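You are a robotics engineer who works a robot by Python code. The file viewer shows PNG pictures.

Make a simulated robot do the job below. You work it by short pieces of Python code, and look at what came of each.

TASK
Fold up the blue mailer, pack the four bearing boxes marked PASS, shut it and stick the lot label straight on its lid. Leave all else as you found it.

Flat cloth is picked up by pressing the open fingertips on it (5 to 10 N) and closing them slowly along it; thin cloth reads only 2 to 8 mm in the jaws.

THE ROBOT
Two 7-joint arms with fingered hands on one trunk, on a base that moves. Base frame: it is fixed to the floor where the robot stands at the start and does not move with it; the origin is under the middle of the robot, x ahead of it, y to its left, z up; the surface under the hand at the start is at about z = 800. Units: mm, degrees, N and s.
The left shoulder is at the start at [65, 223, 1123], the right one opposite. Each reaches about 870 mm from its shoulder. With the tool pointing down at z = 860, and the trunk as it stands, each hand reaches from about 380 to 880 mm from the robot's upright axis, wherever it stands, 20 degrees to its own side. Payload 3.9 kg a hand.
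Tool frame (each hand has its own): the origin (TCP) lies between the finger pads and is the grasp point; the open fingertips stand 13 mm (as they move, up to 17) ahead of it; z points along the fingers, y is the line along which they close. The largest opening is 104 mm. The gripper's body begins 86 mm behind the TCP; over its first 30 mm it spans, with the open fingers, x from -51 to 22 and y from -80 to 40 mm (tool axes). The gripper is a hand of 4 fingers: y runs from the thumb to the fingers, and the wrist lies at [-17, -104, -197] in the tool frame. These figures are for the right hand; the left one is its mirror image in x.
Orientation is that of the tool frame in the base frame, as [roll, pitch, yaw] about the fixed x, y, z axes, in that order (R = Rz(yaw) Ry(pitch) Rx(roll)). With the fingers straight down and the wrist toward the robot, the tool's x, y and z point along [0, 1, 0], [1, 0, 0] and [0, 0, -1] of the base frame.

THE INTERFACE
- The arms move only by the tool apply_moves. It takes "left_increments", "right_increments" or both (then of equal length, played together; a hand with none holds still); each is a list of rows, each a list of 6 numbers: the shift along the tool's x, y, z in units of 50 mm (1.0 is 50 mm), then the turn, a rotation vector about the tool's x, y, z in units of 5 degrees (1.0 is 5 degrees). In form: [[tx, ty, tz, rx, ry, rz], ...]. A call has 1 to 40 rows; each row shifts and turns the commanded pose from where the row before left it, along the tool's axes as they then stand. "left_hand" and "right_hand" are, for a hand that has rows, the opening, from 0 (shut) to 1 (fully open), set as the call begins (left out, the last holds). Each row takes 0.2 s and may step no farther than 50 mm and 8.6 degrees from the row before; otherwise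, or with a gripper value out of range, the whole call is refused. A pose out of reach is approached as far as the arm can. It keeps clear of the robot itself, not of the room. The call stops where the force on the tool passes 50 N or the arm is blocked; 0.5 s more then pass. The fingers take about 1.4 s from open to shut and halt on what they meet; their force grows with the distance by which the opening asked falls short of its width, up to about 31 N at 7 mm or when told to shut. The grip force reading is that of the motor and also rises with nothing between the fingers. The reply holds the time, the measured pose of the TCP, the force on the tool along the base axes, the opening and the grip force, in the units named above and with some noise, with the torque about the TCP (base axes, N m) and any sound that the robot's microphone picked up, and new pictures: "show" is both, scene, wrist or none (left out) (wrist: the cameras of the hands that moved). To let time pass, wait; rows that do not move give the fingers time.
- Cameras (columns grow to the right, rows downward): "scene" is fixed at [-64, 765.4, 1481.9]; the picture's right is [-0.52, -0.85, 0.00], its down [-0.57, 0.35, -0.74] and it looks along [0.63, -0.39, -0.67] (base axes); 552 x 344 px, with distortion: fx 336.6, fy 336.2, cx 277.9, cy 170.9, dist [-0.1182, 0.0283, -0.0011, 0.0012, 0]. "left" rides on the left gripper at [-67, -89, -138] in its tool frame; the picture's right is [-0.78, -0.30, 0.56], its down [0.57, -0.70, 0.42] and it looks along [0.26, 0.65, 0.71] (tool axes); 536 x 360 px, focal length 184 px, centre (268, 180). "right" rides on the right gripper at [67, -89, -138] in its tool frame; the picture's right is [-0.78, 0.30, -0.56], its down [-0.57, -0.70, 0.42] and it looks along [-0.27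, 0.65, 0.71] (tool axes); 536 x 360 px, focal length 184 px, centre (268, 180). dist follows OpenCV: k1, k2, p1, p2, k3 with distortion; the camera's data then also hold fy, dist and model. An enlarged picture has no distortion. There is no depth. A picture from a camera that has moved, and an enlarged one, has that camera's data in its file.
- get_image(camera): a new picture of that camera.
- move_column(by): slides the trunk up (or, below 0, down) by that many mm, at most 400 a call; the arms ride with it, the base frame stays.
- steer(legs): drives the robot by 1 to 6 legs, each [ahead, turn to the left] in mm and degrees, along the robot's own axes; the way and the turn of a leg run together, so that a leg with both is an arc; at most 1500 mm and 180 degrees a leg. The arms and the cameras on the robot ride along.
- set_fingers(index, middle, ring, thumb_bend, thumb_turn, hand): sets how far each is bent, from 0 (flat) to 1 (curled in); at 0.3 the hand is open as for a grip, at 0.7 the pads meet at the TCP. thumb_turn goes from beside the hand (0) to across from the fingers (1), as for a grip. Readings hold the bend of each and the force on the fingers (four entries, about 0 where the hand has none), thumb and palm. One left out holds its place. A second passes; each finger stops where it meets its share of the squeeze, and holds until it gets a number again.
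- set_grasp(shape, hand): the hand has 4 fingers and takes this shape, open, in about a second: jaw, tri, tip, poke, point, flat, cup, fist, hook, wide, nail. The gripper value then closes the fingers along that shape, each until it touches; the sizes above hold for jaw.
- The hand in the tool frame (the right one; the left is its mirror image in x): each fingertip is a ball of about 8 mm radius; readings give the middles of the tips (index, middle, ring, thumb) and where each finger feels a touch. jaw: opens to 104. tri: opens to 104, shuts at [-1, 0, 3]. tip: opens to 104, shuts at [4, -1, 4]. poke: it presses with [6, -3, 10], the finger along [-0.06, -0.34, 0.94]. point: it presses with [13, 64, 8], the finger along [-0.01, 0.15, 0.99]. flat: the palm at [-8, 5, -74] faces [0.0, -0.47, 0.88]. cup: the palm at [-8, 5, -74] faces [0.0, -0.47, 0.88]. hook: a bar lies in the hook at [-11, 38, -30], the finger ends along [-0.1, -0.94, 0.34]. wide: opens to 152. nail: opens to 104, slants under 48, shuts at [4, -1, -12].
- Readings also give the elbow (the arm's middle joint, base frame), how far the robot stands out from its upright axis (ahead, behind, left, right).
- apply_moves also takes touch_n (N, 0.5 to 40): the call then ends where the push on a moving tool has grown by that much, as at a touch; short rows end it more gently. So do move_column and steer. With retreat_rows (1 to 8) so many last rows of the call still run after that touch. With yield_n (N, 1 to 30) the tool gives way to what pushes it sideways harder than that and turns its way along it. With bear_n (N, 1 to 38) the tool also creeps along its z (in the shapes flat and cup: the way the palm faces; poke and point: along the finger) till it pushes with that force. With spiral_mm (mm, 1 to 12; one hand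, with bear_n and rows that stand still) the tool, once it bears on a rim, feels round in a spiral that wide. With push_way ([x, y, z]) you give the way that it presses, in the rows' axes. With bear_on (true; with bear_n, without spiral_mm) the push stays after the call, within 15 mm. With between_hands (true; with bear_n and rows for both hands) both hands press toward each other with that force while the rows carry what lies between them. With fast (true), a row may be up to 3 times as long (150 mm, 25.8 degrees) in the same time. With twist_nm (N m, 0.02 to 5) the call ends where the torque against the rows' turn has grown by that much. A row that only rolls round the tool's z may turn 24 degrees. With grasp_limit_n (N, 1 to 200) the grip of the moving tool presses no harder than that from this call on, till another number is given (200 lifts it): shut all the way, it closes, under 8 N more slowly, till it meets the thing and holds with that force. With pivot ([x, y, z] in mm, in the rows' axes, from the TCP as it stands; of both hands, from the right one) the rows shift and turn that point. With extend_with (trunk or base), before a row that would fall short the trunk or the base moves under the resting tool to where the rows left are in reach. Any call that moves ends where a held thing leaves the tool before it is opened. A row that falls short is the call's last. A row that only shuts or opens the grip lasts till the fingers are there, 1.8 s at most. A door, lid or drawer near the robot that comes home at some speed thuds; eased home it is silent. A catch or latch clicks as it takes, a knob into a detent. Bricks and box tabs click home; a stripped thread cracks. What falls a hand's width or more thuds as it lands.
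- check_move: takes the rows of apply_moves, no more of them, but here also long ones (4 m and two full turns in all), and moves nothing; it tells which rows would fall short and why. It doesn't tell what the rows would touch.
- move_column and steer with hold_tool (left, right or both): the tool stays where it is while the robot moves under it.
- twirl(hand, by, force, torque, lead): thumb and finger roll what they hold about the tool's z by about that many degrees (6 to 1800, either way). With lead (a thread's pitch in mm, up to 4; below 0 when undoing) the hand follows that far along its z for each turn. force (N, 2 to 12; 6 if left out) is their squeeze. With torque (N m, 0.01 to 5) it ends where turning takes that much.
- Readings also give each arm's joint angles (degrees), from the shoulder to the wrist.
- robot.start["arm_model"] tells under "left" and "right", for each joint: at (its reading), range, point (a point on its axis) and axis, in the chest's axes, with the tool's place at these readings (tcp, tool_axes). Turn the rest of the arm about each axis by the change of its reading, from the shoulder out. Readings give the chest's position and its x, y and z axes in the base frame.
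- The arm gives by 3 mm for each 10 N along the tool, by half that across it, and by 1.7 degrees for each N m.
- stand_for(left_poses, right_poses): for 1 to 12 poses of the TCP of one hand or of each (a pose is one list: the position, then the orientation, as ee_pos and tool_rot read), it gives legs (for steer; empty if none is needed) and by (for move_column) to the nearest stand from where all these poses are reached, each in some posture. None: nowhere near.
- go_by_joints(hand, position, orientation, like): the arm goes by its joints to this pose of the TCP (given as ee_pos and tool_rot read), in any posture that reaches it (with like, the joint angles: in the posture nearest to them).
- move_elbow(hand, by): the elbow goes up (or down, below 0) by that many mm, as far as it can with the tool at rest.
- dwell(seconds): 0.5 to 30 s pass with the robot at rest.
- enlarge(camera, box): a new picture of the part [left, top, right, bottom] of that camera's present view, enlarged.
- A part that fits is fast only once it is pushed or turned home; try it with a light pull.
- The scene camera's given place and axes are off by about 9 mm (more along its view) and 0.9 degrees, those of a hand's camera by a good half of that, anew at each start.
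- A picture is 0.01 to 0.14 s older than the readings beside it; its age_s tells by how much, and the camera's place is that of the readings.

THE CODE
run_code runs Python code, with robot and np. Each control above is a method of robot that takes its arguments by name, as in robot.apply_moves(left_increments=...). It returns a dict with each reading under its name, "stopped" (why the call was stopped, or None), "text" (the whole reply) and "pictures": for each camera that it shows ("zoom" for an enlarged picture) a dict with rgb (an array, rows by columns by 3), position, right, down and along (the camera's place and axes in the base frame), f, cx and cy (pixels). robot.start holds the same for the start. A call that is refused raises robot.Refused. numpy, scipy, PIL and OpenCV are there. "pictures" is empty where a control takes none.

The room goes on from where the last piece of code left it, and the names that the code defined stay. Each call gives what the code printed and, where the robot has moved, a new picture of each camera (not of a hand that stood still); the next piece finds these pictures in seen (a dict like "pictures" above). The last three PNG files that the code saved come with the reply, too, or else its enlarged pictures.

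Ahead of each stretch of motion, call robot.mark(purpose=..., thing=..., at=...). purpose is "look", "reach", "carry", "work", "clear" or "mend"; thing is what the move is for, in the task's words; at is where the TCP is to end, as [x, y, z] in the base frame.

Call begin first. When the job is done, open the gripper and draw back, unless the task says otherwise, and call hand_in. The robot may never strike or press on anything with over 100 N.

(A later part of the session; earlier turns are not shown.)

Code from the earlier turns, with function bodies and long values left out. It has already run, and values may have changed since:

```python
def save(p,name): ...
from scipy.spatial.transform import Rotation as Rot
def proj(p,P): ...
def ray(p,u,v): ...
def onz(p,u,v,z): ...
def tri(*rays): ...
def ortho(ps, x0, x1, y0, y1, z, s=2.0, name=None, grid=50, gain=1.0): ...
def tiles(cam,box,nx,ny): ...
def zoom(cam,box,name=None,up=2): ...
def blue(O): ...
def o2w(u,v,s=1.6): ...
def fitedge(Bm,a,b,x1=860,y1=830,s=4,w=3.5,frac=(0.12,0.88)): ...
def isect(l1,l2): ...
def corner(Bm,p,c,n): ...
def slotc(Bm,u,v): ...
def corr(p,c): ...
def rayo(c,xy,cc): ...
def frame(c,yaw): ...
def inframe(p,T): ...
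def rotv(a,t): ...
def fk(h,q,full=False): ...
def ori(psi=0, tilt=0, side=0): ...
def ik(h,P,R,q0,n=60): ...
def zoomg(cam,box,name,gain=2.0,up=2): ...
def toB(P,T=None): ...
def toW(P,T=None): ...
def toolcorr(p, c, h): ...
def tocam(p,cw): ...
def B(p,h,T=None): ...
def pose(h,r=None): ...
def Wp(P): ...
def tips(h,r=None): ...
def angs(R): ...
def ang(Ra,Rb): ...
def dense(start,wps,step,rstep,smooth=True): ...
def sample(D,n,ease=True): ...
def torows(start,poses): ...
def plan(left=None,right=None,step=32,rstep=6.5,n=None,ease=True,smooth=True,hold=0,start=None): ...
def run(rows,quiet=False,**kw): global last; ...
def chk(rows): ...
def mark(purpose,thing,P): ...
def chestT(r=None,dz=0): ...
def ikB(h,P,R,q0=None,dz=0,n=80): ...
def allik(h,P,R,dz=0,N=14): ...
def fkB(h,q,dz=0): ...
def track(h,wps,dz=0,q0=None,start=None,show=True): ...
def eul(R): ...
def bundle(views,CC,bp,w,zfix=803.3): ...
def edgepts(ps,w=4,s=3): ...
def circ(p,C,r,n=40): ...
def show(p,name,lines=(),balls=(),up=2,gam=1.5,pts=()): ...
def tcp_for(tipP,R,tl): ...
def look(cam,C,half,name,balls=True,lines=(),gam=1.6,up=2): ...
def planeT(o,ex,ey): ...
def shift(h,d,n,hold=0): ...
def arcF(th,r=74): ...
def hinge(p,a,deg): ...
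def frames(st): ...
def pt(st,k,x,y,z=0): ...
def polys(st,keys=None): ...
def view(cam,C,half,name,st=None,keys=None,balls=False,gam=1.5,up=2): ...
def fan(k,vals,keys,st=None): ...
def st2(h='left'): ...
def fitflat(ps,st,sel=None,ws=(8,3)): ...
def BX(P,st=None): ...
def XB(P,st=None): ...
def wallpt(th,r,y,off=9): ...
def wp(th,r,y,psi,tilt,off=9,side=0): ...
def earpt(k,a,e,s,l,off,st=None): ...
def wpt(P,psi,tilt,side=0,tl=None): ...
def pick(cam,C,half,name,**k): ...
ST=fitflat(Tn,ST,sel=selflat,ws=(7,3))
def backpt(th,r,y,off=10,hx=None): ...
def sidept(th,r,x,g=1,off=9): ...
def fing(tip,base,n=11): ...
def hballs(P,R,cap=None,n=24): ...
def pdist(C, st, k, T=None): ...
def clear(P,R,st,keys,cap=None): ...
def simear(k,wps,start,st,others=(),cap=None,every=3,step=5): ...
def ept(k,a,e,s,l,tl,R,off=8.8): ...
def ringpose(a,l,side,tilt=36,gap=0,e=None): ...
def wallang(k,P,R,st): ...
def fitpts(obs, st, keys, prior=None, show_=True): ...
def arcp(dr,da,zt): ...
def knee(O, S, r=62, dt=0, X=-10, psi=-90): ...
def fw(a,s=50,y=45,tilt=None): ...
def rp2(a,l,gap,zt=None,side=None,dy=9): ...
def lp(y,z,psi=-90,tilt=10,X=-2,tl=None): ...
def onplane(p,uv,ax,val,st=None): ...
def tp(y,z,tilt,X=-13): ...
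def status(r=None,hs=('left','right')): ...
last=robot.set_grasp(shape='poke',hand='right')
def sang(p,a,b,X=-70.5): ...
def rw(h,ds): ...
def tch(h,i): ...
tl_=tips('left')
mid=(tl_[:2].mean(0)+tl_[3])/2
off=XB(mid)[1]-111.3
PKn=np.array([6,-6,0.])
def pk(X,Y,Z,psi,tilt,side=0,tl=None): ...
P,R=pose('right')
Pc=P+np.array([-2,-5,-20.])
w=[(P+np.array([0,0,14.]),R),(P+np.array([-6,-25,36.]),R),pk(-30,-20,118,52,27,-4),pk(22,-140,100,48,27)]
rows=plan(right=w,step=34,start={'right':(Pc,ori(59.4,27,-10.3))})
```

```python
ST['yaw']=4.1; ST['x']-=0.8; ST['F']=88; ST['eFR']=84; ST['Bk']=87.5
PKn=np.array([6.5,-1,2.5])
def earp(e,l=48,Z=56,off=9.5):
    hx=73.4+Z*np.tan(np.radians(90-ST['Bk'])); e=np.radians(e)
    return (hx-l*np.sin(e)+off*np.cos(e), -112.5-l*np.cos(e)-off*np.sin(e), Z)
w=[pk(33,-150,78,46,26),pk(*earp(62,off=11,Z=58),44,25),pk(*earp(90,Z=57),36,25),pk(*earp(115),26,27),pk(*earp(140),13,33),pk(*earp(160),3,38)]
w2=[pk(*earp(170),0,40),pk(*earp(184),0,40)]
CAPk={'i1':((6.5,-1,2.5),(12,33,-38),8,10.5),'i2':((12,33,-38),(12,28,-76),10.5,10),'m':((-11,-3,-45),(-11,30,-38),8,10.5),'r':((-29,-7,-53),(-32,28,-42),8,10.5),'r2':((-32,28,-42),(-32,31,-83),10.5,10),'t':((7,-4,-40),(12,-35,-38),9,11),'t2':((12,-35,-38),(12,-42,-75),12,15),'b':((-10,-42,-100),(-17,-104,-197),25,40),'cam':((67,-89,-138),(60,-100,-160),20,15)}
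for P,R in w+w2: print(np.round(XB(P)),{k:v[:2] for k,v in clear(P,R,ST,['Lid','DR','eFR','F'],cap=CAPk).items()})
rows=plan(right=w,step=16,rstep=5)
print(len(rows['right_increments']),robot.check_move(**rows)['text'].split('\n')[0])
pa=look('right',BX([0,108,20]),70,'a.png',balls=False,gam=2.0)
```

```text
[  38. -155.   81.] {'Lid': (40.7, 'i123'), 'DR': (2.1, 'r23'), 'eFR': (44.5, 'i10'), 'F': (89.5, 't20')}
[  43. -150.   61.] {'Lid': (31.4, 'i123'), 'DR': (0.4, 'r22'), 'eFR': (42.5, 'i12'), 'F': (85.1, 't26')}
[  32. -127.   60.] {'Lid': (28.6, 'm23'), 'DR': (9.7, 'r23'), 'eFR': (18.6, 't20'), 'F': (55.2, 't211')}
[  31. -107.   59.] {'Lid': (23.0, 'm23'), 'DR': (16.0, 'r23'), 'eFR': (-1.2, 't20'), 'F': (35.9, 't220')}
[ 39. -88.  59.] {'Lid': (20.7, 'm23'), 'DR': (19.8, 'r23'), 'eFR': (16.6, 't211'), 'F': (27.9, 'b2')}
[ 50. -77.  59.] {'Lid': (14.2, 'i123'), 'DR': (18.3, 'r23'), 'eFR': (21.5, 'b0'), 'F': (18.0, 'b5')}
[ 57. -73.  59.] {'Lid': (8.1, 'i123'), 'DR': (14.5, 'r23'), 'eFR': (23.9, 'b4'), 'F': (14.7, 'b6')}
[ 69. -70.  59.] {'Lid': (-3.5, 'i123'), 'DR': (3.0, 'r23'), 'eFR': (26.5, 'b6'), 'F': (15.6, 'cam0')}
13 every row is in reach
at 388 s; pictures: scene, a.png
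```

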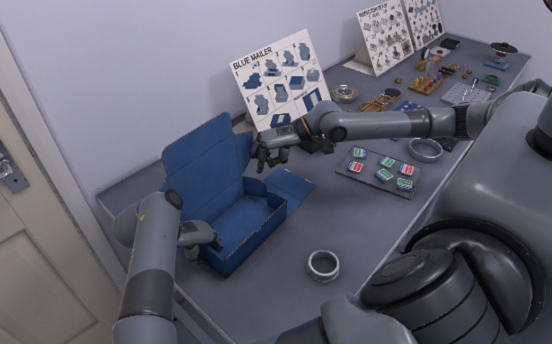

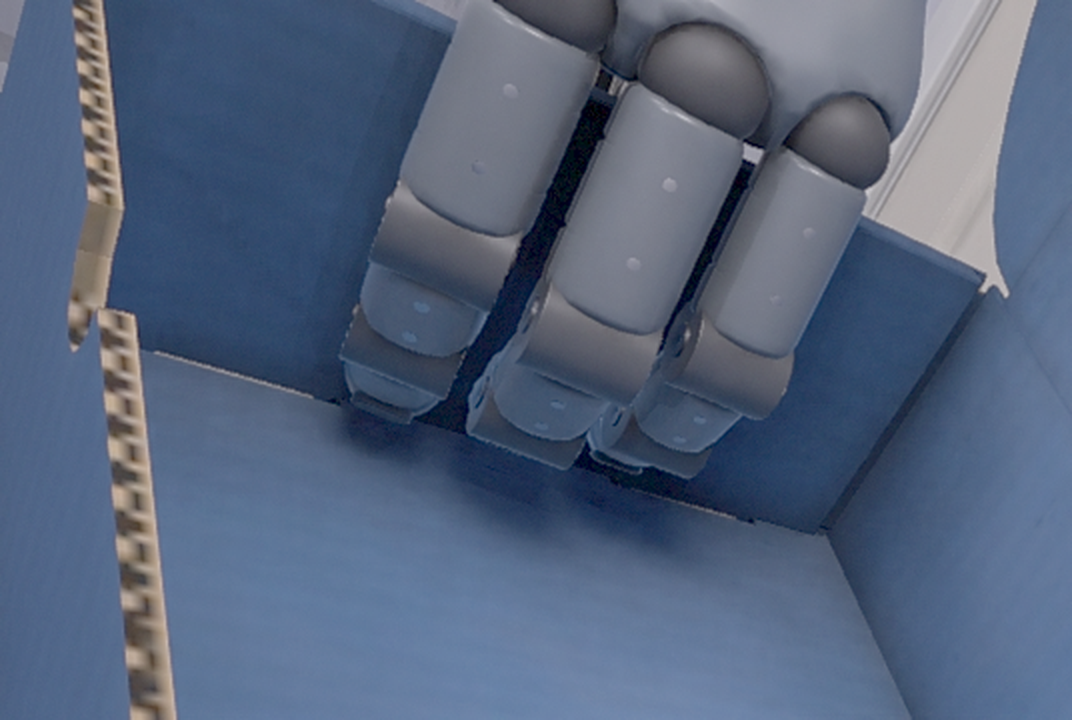

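```python
w=[pk(30,-150,80,40,28),pk(*earp(62,off=11,Z=59,l=50),34,28),pk(*earp(90,Z=58),29,25),pk(*earp(115,Z=58,l=46),24,24),pk(*earp(140,l=47),13,32),pk(*earp(164),2,41)]
for P,R in w: print(np.round(XB(P)),{k:v[:2] for k,v in clear(P,R,ST,['Lid','DR','eFR','F'],cap=CAPk).items()})
rows=plan(right=w,step=16,rstep=5)
mark('work','blue mailer: fold the right back ear in',w[-1][0])
run(rows)
P,R=pose('right'); print(XB(tips('right')[0]),last['right_fingertips'][0])
run(plan(right=[pk(*earp(186),0,43)],step=3,ease=False,start={'right':w[-1]}),touch_n=3.5)
print(XB(tips('right')[0]),last['right_fingertips'][0],tch('right',0))
pb=look('scene',BX([50,-80,50]),70,'b.png',gam=1.7,balls=True)
pa=look('right',BX([60,-70,40]),50,'a.png',gam=1.7,balls=True)
```

```text
[  34. -155.   83.] {'Lid': (44.2, 'i123'), 'DR': (9.7, 'r23'), 'eFR': (43.1, 'i10'), 'F': (82.6, 't20')}
[  40. -151.   62.] {'Lid': (35.1, 'i123'), 'DR': (10.6, 'r23'), 'eFR': (39.9, 't20'), 'F': (74.3, 't212')}
[  31. -128.   61.] {'Lid': (29.5, 'i123'), 'DR': (13.2, 'r23'), 'eFR': (14.3, 't20'), 'F': (49.4, 't213')}
[  33. -108.   61.] {'Lid': (19.4, 'm23'), 'DR': (12.8, 'r23'), 'eFR': (4.0, 't20'), 'F': (41.1, 't218')}
[ 39. -89.  59.] {'Lid': (19.2, 'm23'), 'DR': (18.3, 'r23'), 'eFR': (16.9, 't211'), 'F': (30.2, 'b2')}
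[ 53. -76.  59.] {'Lid': (13.9, 'i123'), 'DR': (18.7, 'r23'), 'eFR': (18.5, 'b5'), 'F': (11.7, 'b5')}
t 392.1 stopped: None []
  right [40.1 -8.  60.4] [ 6.3 40.9 -0.1] F [-1.4 -0.5  0.4] gap 0.0 ff [0.8, 0.0, 0.0, 0.1, 0.0, 0.0] q [-5, -7, -27, 90, -68, -22, 62]
    tips [[42.1, -0.3, 59.7], [9.2, -22.6, 92.6], [3.5, -41.5, 96.6], [10.7, -4.2, 88.8]]
[ 54.69647762 -68.81382653  59.72664033] [7.4, 1.7, 2.3]
t 394.0 stopped: None []
  right [56.4 -1.6 60.4] [ 4.3 42.9 -0.1] F [-2.1  0.1 -0.1] gap 0.0 ff [1.9, 0.1, 0.1, 0.0, 0.1, 0.0] q [4, 2, -34, 85, -72, -31, 80]
    tips [[57.8, 5.8, 57.5], [23.9, -15.2, 91.5], [17.4, -33.9, 95.2], [25.2, 3.0, 86.6]]
[ 70.81064866 -63.8458548   57.52121552] [7.3, -0.5, 3.4] [ 78.5 -60.4  54.5]
at 394 s; pictures: scene, right, b.png, a.png
```

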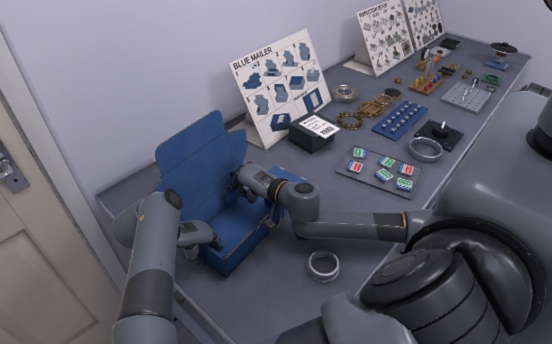

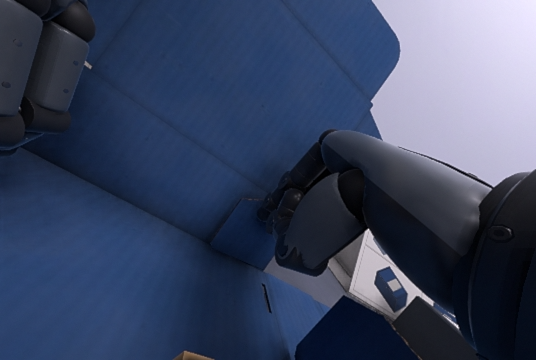

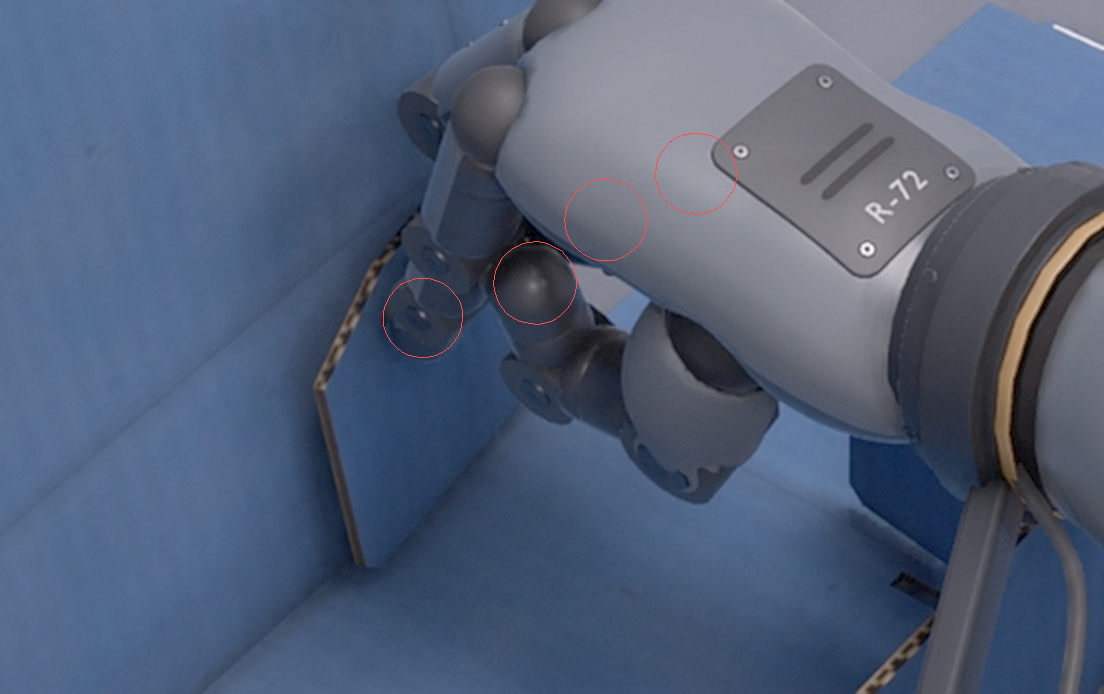

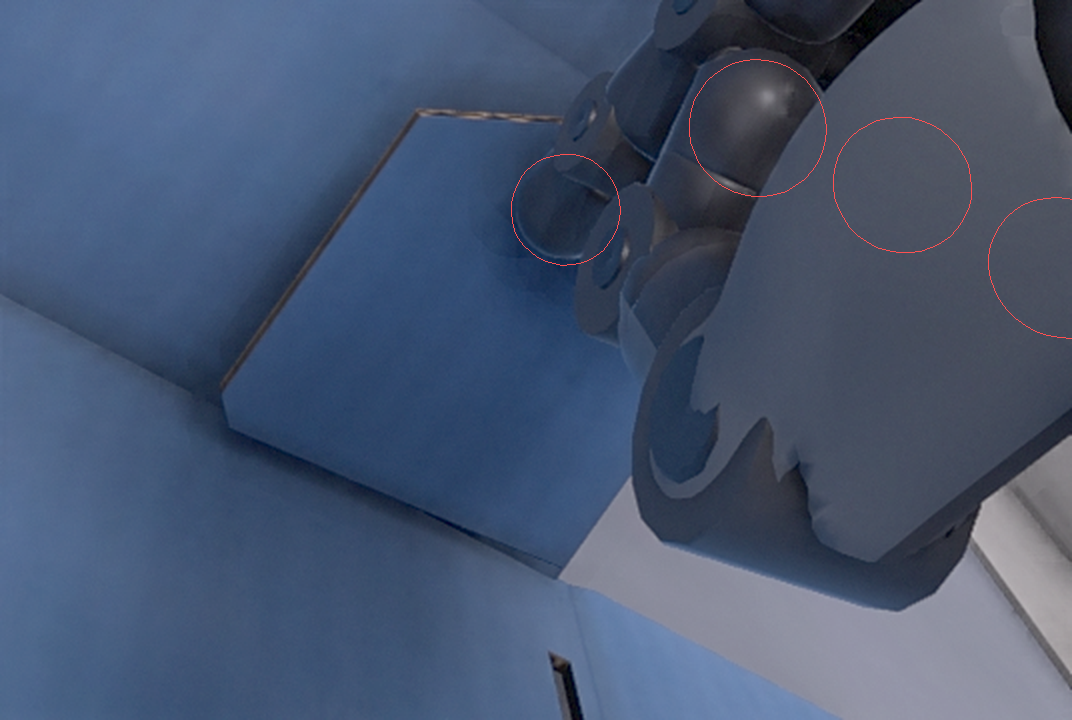

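```python
print(onplane(pa,(558,577),2,0),onplane(pa,(0,297),2,0),onplane(pa,(231,428),2,2.0),onplane(pa,(566,652),2,0))
pb=view('scene',BX([0,-20,50]),150,'b.png',gam=1.7)
pc=view('left',BX([-40,40,50]),100,'c.png',gam=1.7)
status(hs=('left',))
```

```text
[  84.25267417 -108.58713184    0.        ] [77.10830878 -6.40703501  0.        ] [ 72.81862581 -44.00144284   2.        ] [  66.47584989 -107.09167827    0.        ]
t 394.0 stopped: None []
  left [-33.5 182.5  16. ] [-96.4   0.1   0.1] F [-0.2 -1.4  3.7] gap 12.0 ff [5.8, 2.6, 0.0, 0.0, 8.2, 0.0] q [36, 55, -46, 95, 97, -68, -66]
    tips [[-43.6, 166.4, 13.2], [-24.2, 166.6, 13.7], [-5.2, 168.7, 16.2], [-32.7, 188.3, 13.8]]
at 394 s; pictures: b.png, c.png
```

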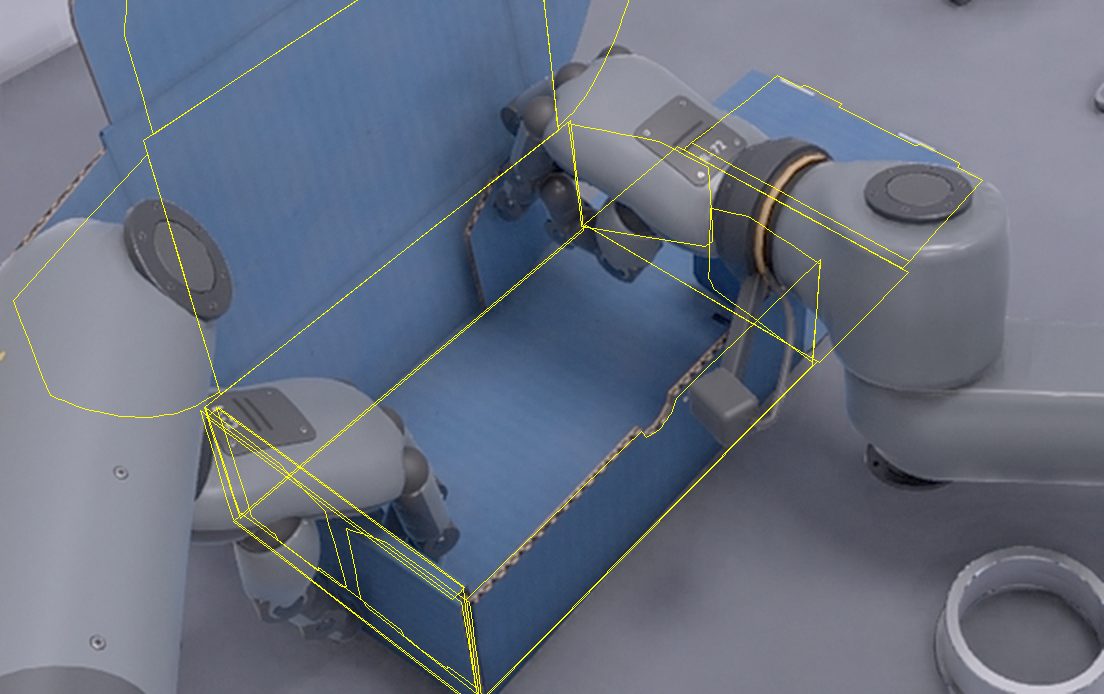

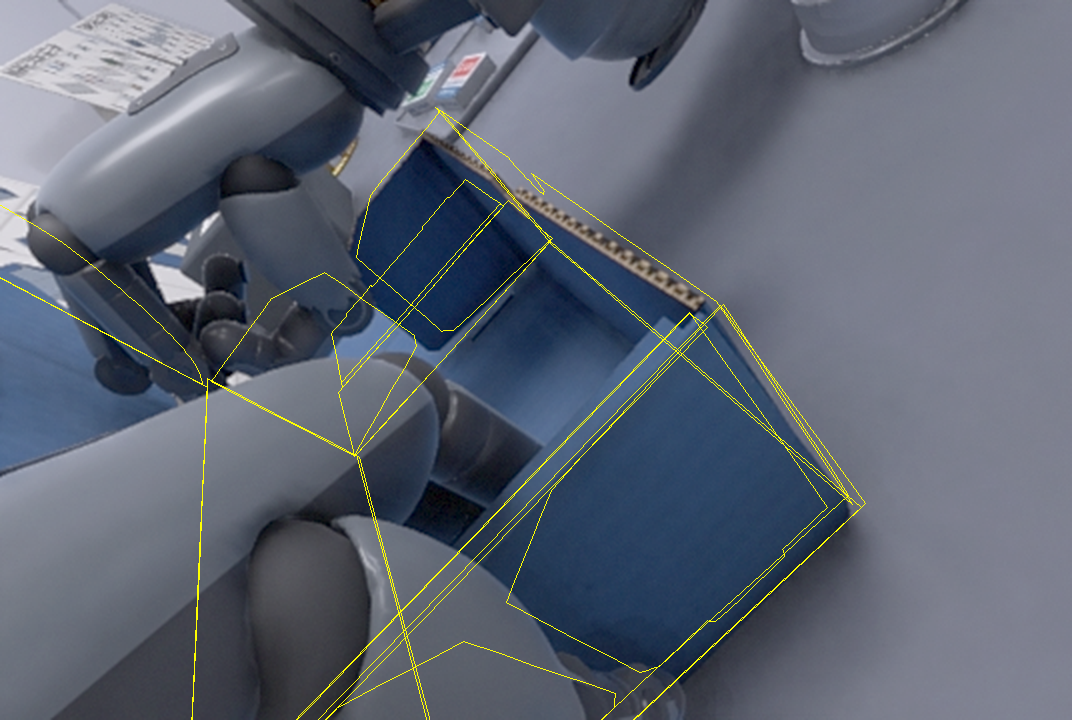

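```python
w=[pk(55,-70,78,0,40),pk(30,-100,112,15,37),pk(-25,-215,120,55,35)]
rows=plan(right=w,step=30,rstep=7); n=len(rows['right_increments'])
print(n,robot.check_move(**rows)['text'].split('\n')[0])
mark('reach','blue mailer: right side flap',w[-1][0])
run(rows)
last=robot.set_grasp(shape='jaw',hand='right'); status()
pb=view('scene',BX([0,-70,30]),170,'b.png',gam=1.7)
pa=view('right',BX([0,-150,20]),130,'a.png',gam=1.7)
pc=view('left',BX([-40,40,50]),100,'c.png',gam=1.7)
```

```text
10 every row is in reach
t 396.6 stopped: None []
  right [ -18.7 -157.7  121.2] [58.8 35.2 -0.2] F [ 0.7  0.1 -0.1] gap 0.0 ff [0.0, 0.0, 0.1, 0.0, 0.0, 0.0] q [28, 79, -62, 108, 9, 22, 52]
    tips [[-24.1, -152.6, 118.1], [-24.2, -188.2, 156.5], [-12.5, -203.9, 161.3], [-38.6, -175.9, 152.1]]
t 397.5 stopped: None []
  left [-33.6 182.4  15.6] [-96.4   0.2   0. ] F [-0.6 -1.   2.7] gap 13.4 ff [5.4, 2.4, 0.0, 0.0, 7.0, 0.1] q [36, 55, -46, 95, 97, -68, -66]
    tips [[-43.7, 166.3, 12.8], [-24.2, 166.5, 13.3], [-5.3, 168.6, 15.8], [-32.7, 188.2, 13.3]]
  right [ -18.7 -157.3  121. ] [58.7 35.2 -0.2] F [-0.2 -0.3  0.6] gap 93.3 ff [0.0, 0.0, 0.0, 0.1, 0.1, 0.1] q [28, 79, -62, 108, 9, 21, 52]
    tips [[-3.7, -109.2, 152.0], [15.1, -123.0, 149.3], [33.1, -137.6, 149.1], [-42.2, -195.8, 86.5]]
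at 398 s; pictures: scene, right, b.png, a.png, c.png
```

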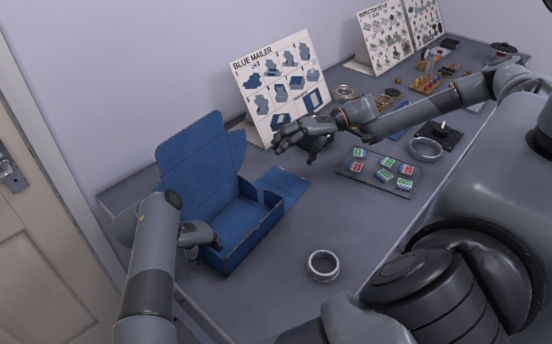

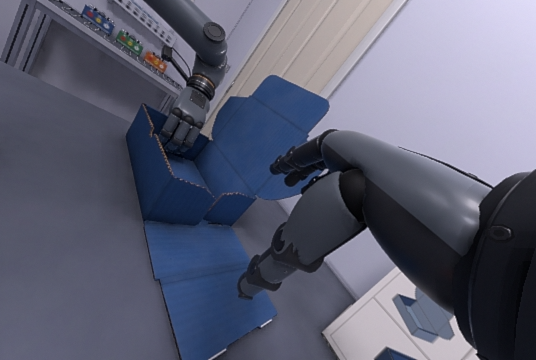

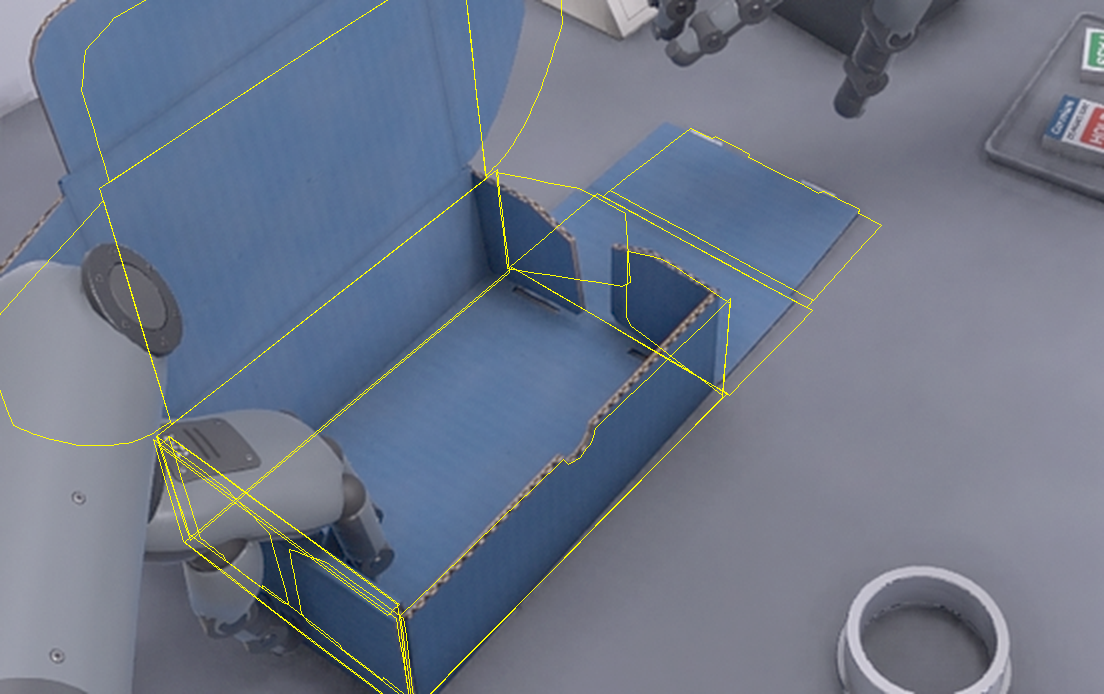

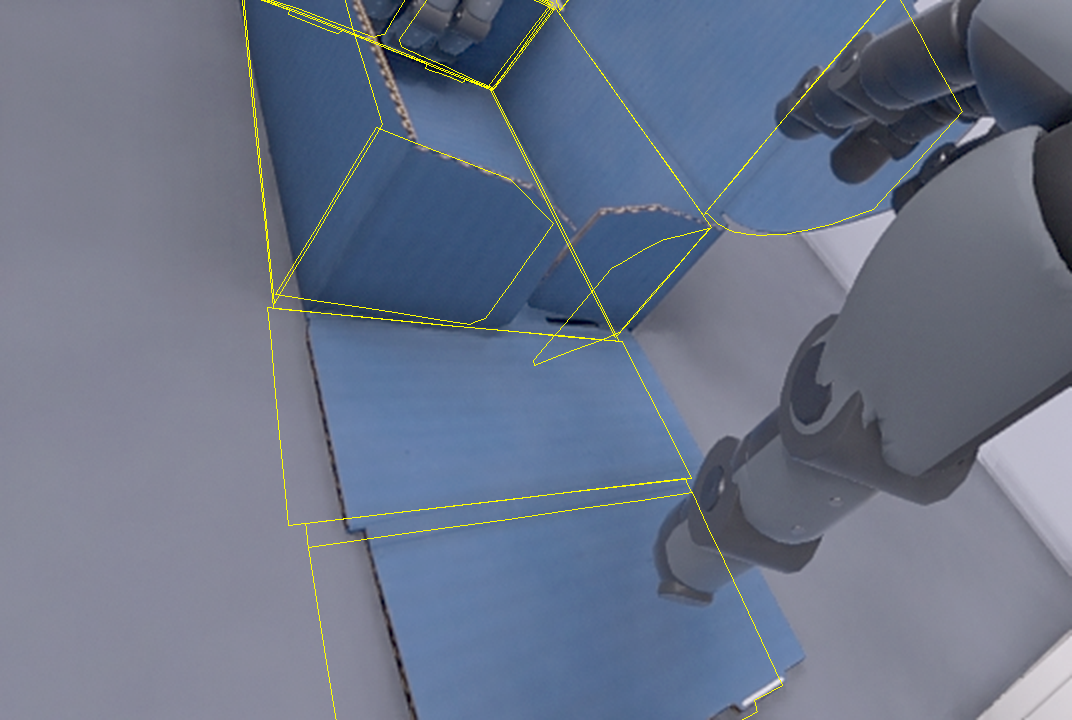

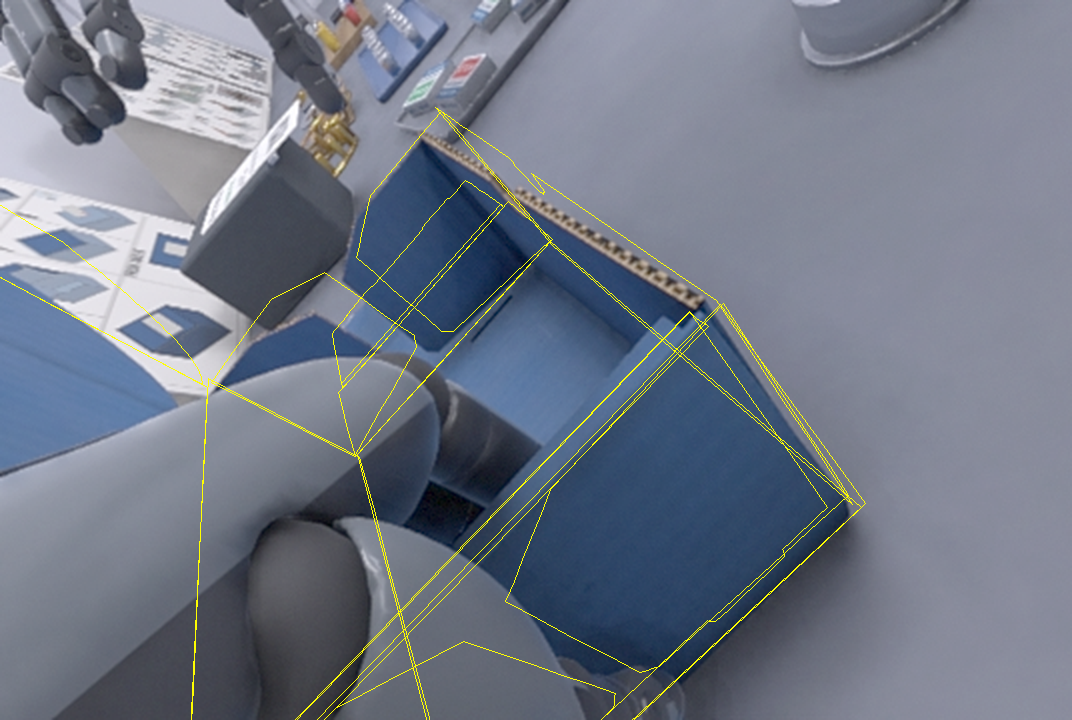

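```python
pa2=look('right',BX([45,-108,35]),45,'a.png',gam=1.8,balls=False)
pb2=look('scene',BX([30,-108,35]),60,'b.png',gam=1.8,balls=False)
obs=[(pb,(712,291),'F',(-147,-112)),(pb,(405,617),'F',(-147,112)),(pb,(472,170),'Bk',(146,-112)),(pb,(861,212),'IR',(-67.5,-268,0)),(pb,(667,121),'IR',(67.5,-268,0)),
     (pa,(345,520),'OR',(-74.5,-189.5,0)),(pa,(804,658),'IR',(67.5,-268,0)),(pa,(308,318),'OR',(-74.5,-115,0)),(pa,(413,143),'F',(-147,-112)),(pa,(722,228),'Bk',(146,-112)),
     (pa,(598,212),'eBR',(129.5,-181.2)),(pa,(660,207),'eBR',(142,-157)),(pb,(574,240),'eBR',(129.5,-181.2)),
     (pa,(577,232),'eFR',(-129.5,-181.2)),(pa,(532,186),'eFR',(-142,-157)),(pb,(613,246),'eFR',(-129.5,-181.2)),
     (pc,(424,136),'F',(-147,-112)),(pc,(700,303),'F',(-147,112))]
S1=fitpts(obs,ST,['x','y','yaw','F','Bk','eBR','eFR'])
```

```text
{'x': -11.6, 'y': 66.5, 'yaw': 6.2, 'F': 88.0, 'Bk': 85.4, 'eBR': 92.9, 'eFR': 83.3} res [2.3 2.5 2.7 1.6 1.1 0.8 1.  1.9 2.1 1.2 0.3 1.4 0.7 1.2 1.6 1.8 4.7 1.5]
at 398 s; pictures: a.png, b.png
```

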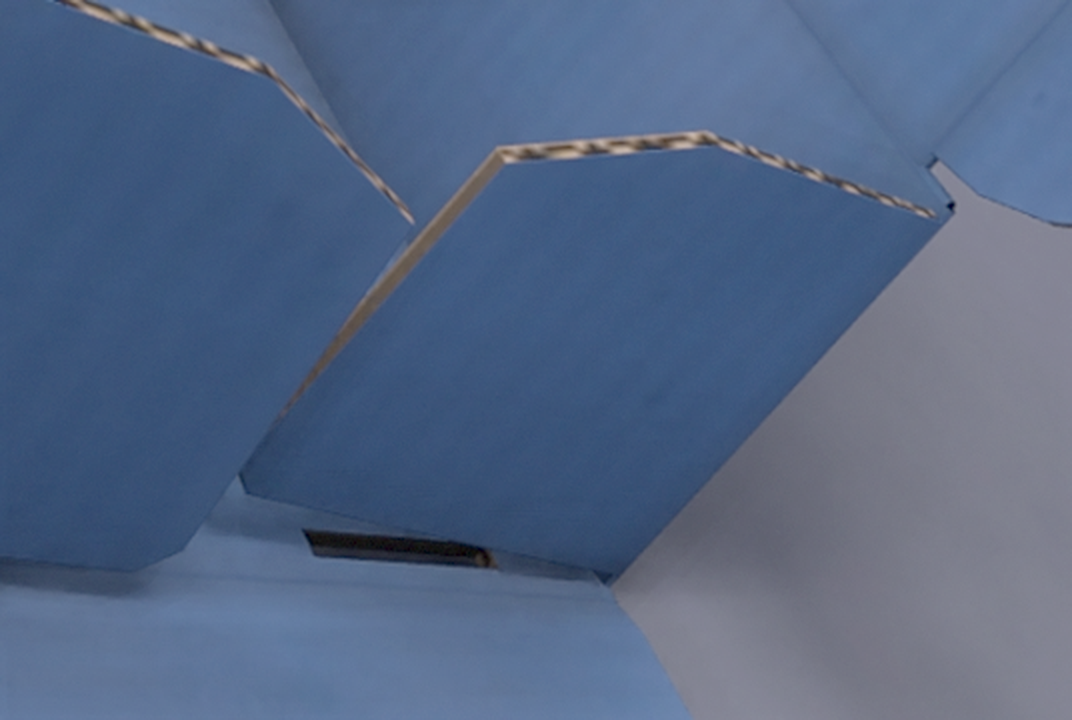

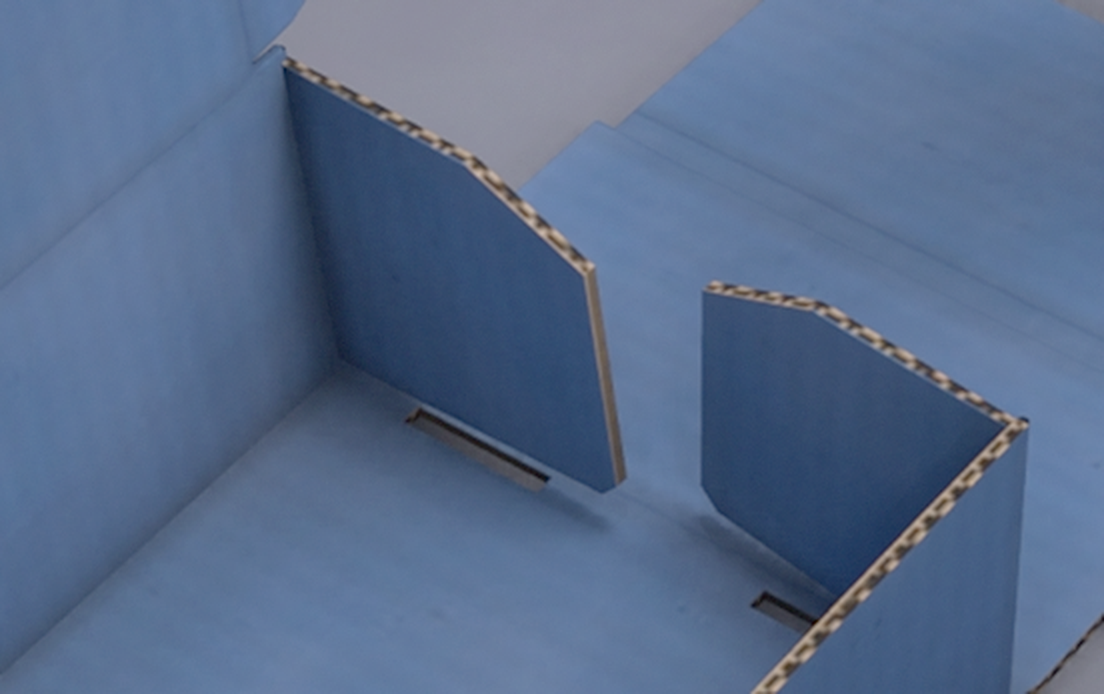

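```python
ST.update({k:S1[k] for k in ['x','y','yaw','F','Bk','eBR','eFR']})
def thumb(g): return np.array([0,-9-51*g,3-2*g])
def th(X,y,Z,tilt,psi=75,g=0.6,side=0):
    R=ori(psi+ST['yaw'],tilt,side); return (tcp_for(BX([X,-y,Z]),R,thumb(g)),R)
PL,RL=pose('left'); PL0,RL0=PL.copy(),RL.copy()
ay=BX([0,1,0])-BX([0,0,0]); ax_=BX([1,0,0])-BX([0,0,0]); piv=BX([74.5,0,-3])
def pitched(a,roll=0):
    Q=Rot.from_rotvec(ay*np.radians(a)).as_matrix(); Qr=Rot.from_rotvec(-ax_*np.radians(roll)).as_matrix()
    return (piv+Q@(PL0-piv),Qr@Q@RL0)
wl=[pitched(3,0.8),pitched(11,3)]
print(wl[-1][0]-PL0,angs(wl[-1][1]))
wr=[th(-42,285,55,33,68),th(-45,296,14,32)]
rows=plan(left=wl,right=wr,step=18,rstep=3.5)
print(len(rows['right_increments']),robot.check_move(**rows)['text'].split('\n')[0])
P,R=wr[-1]; print('wrist',P+R@[-17,-104,-197],'cam',P+R@[67,-89,-138])
```

```text
[ 5.04992068  0.55247069 15.62843467] [-97.2   5.6 -10. ]
8 every row is in reach
wrist [ -31.73491016 -393.3686621   148.4651609 ] cam [-108.05953803 -337.10752379  106.37911219]
at 398 s; pictures: scene
```

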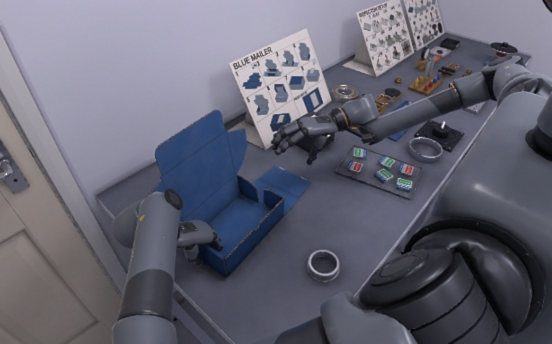

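```python
wr=[th(-42,285,55,33,64),th(-45,296,14,32,68)]
rows=plan(left=wl,right=wr,step=18,rstep=3.5,hold=1)
mark('reach','blue mailer: right side flap, thumb under its tip',wr[-1][0])
run(rows,left_hand=0.0,right_hand=0.6,grasp_limit_n=200)
print([np.round(XB(t)).tolist() for t in tips('right')])
pa=look('right',BX([-30,-250,15]),60,'a.png',gam=1.8,balls=True)
pb=look('scene',BX([0,-100,30]),170,'b.png',gam=1.7,balls=True)
```

```text
t 399.6 stopped: None []
  left [-28.3 182.7  26.9] [-97.1   5.4 -10.2] F [-0.2 -0.3 -0.7] gap 10.3 ff [15.1, 8.5, 2.8, 0.0, 26.5, 0.0] q [41, 49, -44, 82, 106, -79, -68]
    tips [[-38.7, 167.4, 26.5], [-19.9, 168.4, 24.1], [-0.0, 168.7, 23.2], [-28.4, 187.2, 23.9]]
  right [ -17.9 -199.5   36.6] [74.8 32.2  0.1] F [ 0.1 -0.3  0.1] gap 61.4 ff [0.0, 0.0, 0.1, 0.1, 0.0, 0.0] q [39, 68, -78, 79, -1, 49, 53]
    tips [[-18.4, -162.5, 54.2], [1.7, -168.2, 54.2], [22.3, -175.7, 58.1], [-26.3, -230.4, 12.5]]
[[-32.0, -227.0, 54.0], [-12.0, -235.0, 54.0], [7.0, -244.0, 58.0], [-47.0, -293.0, 13.0]]
at 400 s; pictures: scene, right, left, a.png, b.png
```

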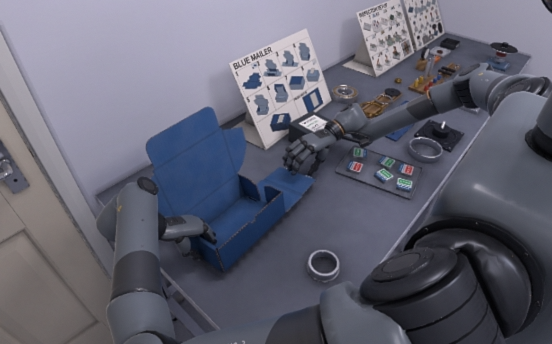

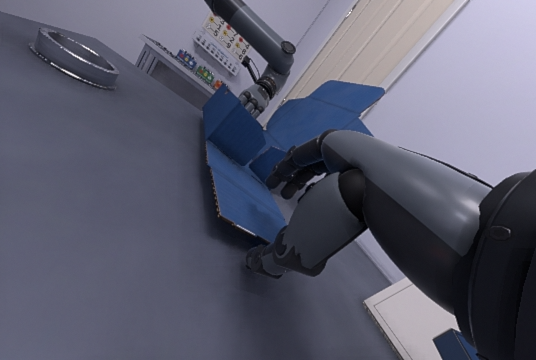

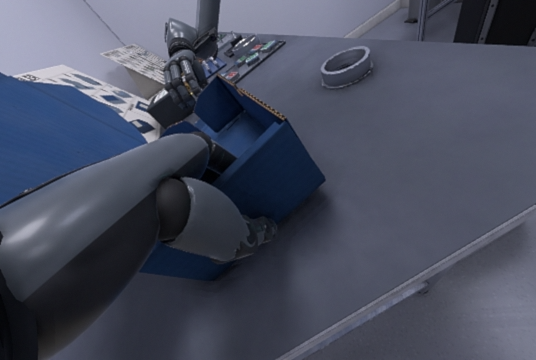

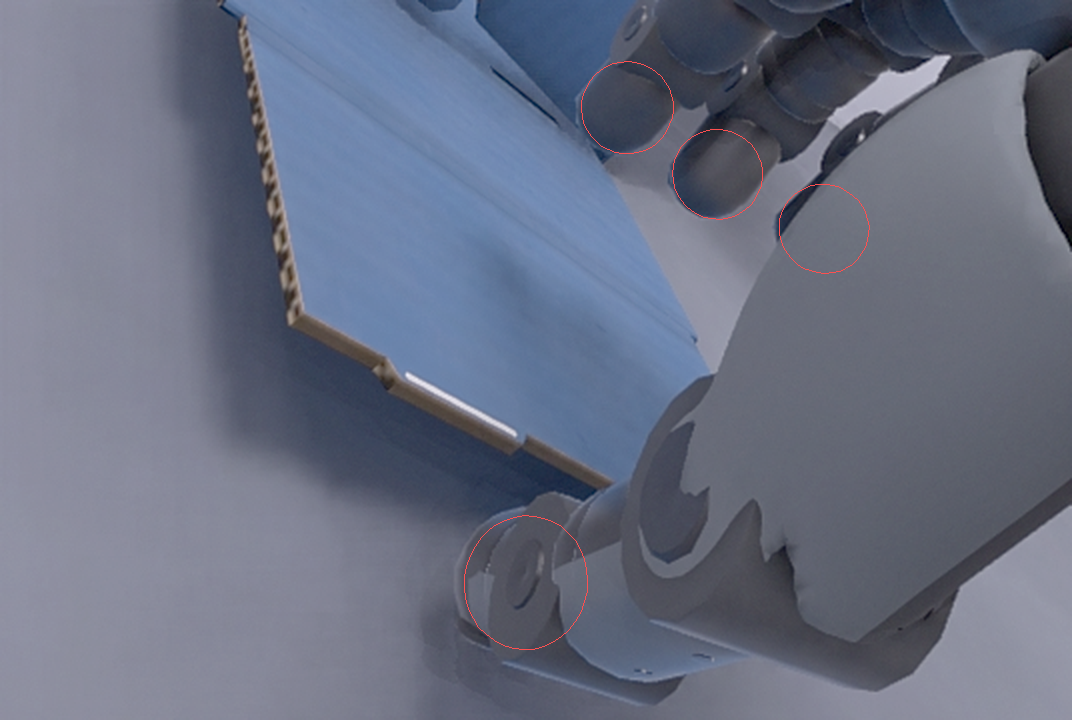

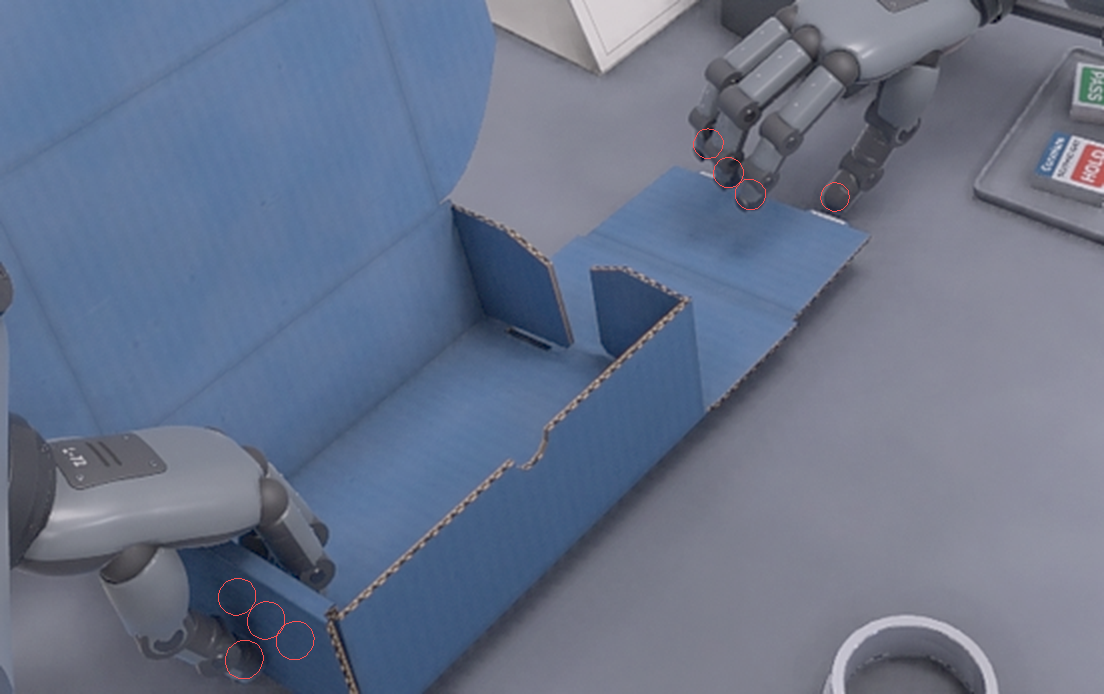

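```python
def tr2(p,a,q,b):
    X_,res=tri(ray(p,a[0]/2,a[1]/2),ray(q,b[0]/2,b[1]/2)); print(np.round(XB(X_),1),np.round(res,1)); return X_
tr2(pa,(302,312),pb,(867,235)); tr2(pa,(405,374),pb,(843,222)); tr2(pa,(516,435),pb,(810,210)); tr2(pa,(695,340),pb,(583,236))
pa2=look('right',BX([-100,-300,0]),200,'a.png',gam=1.8,balls=True)
```

```text
[ -82.6 -267.1   22.2] [0.3 0.3]
[ -65.6 -270.3   20.3] [0.4 0.4]
[ -43.7 -271.6   16.7] [0.2 0.2]
[  58.2 -196.4   -1.1] [0.7 0.7]
at 400 s; pictures: a.png
```

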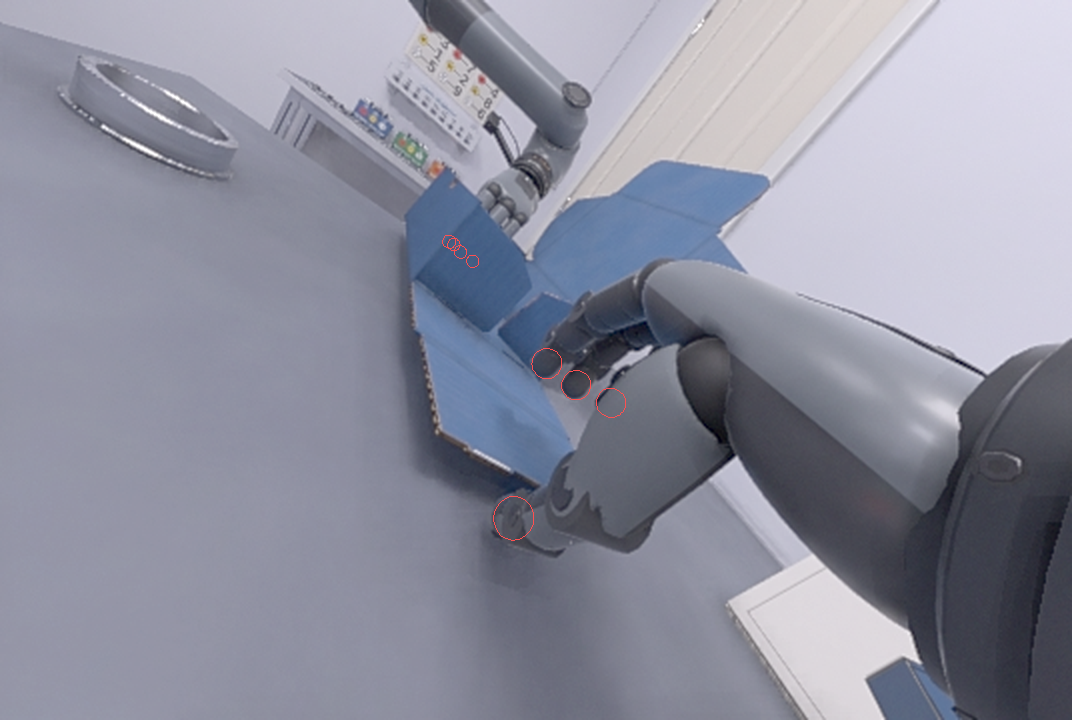

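```python
# box yawed back by about 2.3 deg round the left pinch
c=PL0+Rot.from_euler('z',-2.3,degrees=True).apply(np.array([ST['x'],ST['y'],0])-PL0); ST['x'],ST['y']=c[:2]; ST['yaw']-=2.3
w1=[th(-53,280,9,29,70),th(-54,253,8.5,29,71)]
w2=[th(-50,249,32,32,73),th(-45,229,68,33,75)]
r1=plan(right=w1,step=14,ease=False); n1=len(r1['right_increments'])
r2=plan(left=[(PL0+np.array([0,0,-1.5]),RL0)],right=w2,start={'right':w1[-1],'left':wl[-1]},step=14,rstep=3)
rows={'left_increments':[[0.]*6]*n1+r2['left_increments'],'right_increments':r1['right_increments']+r2['right_increments']}
print(len(rows['right_increments']),robot.check_move(**rows)['text'].split('\n')[0])
mark('work','blue mailer: raise the right side wall',w2[-1][0])
run(rows)
print([np.round(XB(t)).tolist() for t in tips('right')],tch('right',3))
pa=look('right',BX([-30,-180,40]),90,'a.png',gam=1.8,balls=True)
pb=view('scene',BX([0,-100,30]),150,'b.png',gam=1.7,balls=True,st={**ST,'OR':35})
```

```text
10 every row is in reach
t 402.0 stopped: None []
  left [-31.6 183.2  14.4] [-96.2   0.1  -0.1] F [1.1 3.  8.9] gap 10.3 ff [16.8, 7.1, 1.8, 0.1, 28.5, 0.1] q [36, 54, -45, 94, 97, -68, -66]
    tips [[-41.8, 169.0, 11.7], [-21.9, 169.5, 13.6], [-3.1, 171.3, 16.8], [-30.5, 189.7, 12.6]]
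  right [ -38.4 -133.2   91.1] [78.8 33.   0.2] F [-1.5 -0.8 -0.2] gap 61.1 ff [0.1, 0.0, 0.1, 0.1, 1.1, 0.0] q [42, 72, -77, 93, -5, 43, 60]
    tips [[-41.4, -96.6, 109.3], [-21.1, -100.9, 109.2], [0.1, -107.0, 113.0], [-45.1, -163.4, 67.6]]
[[-36.0, -160.0, 109.0], [-16.0, -166.0, 109.0], [4.0, -173.0, 113.0], [-44.0, -227.0, 68.0]] [ -52.7 -243.4  101.7]
at 402 s; pictures: scene, right, left, a.png, b.png
```

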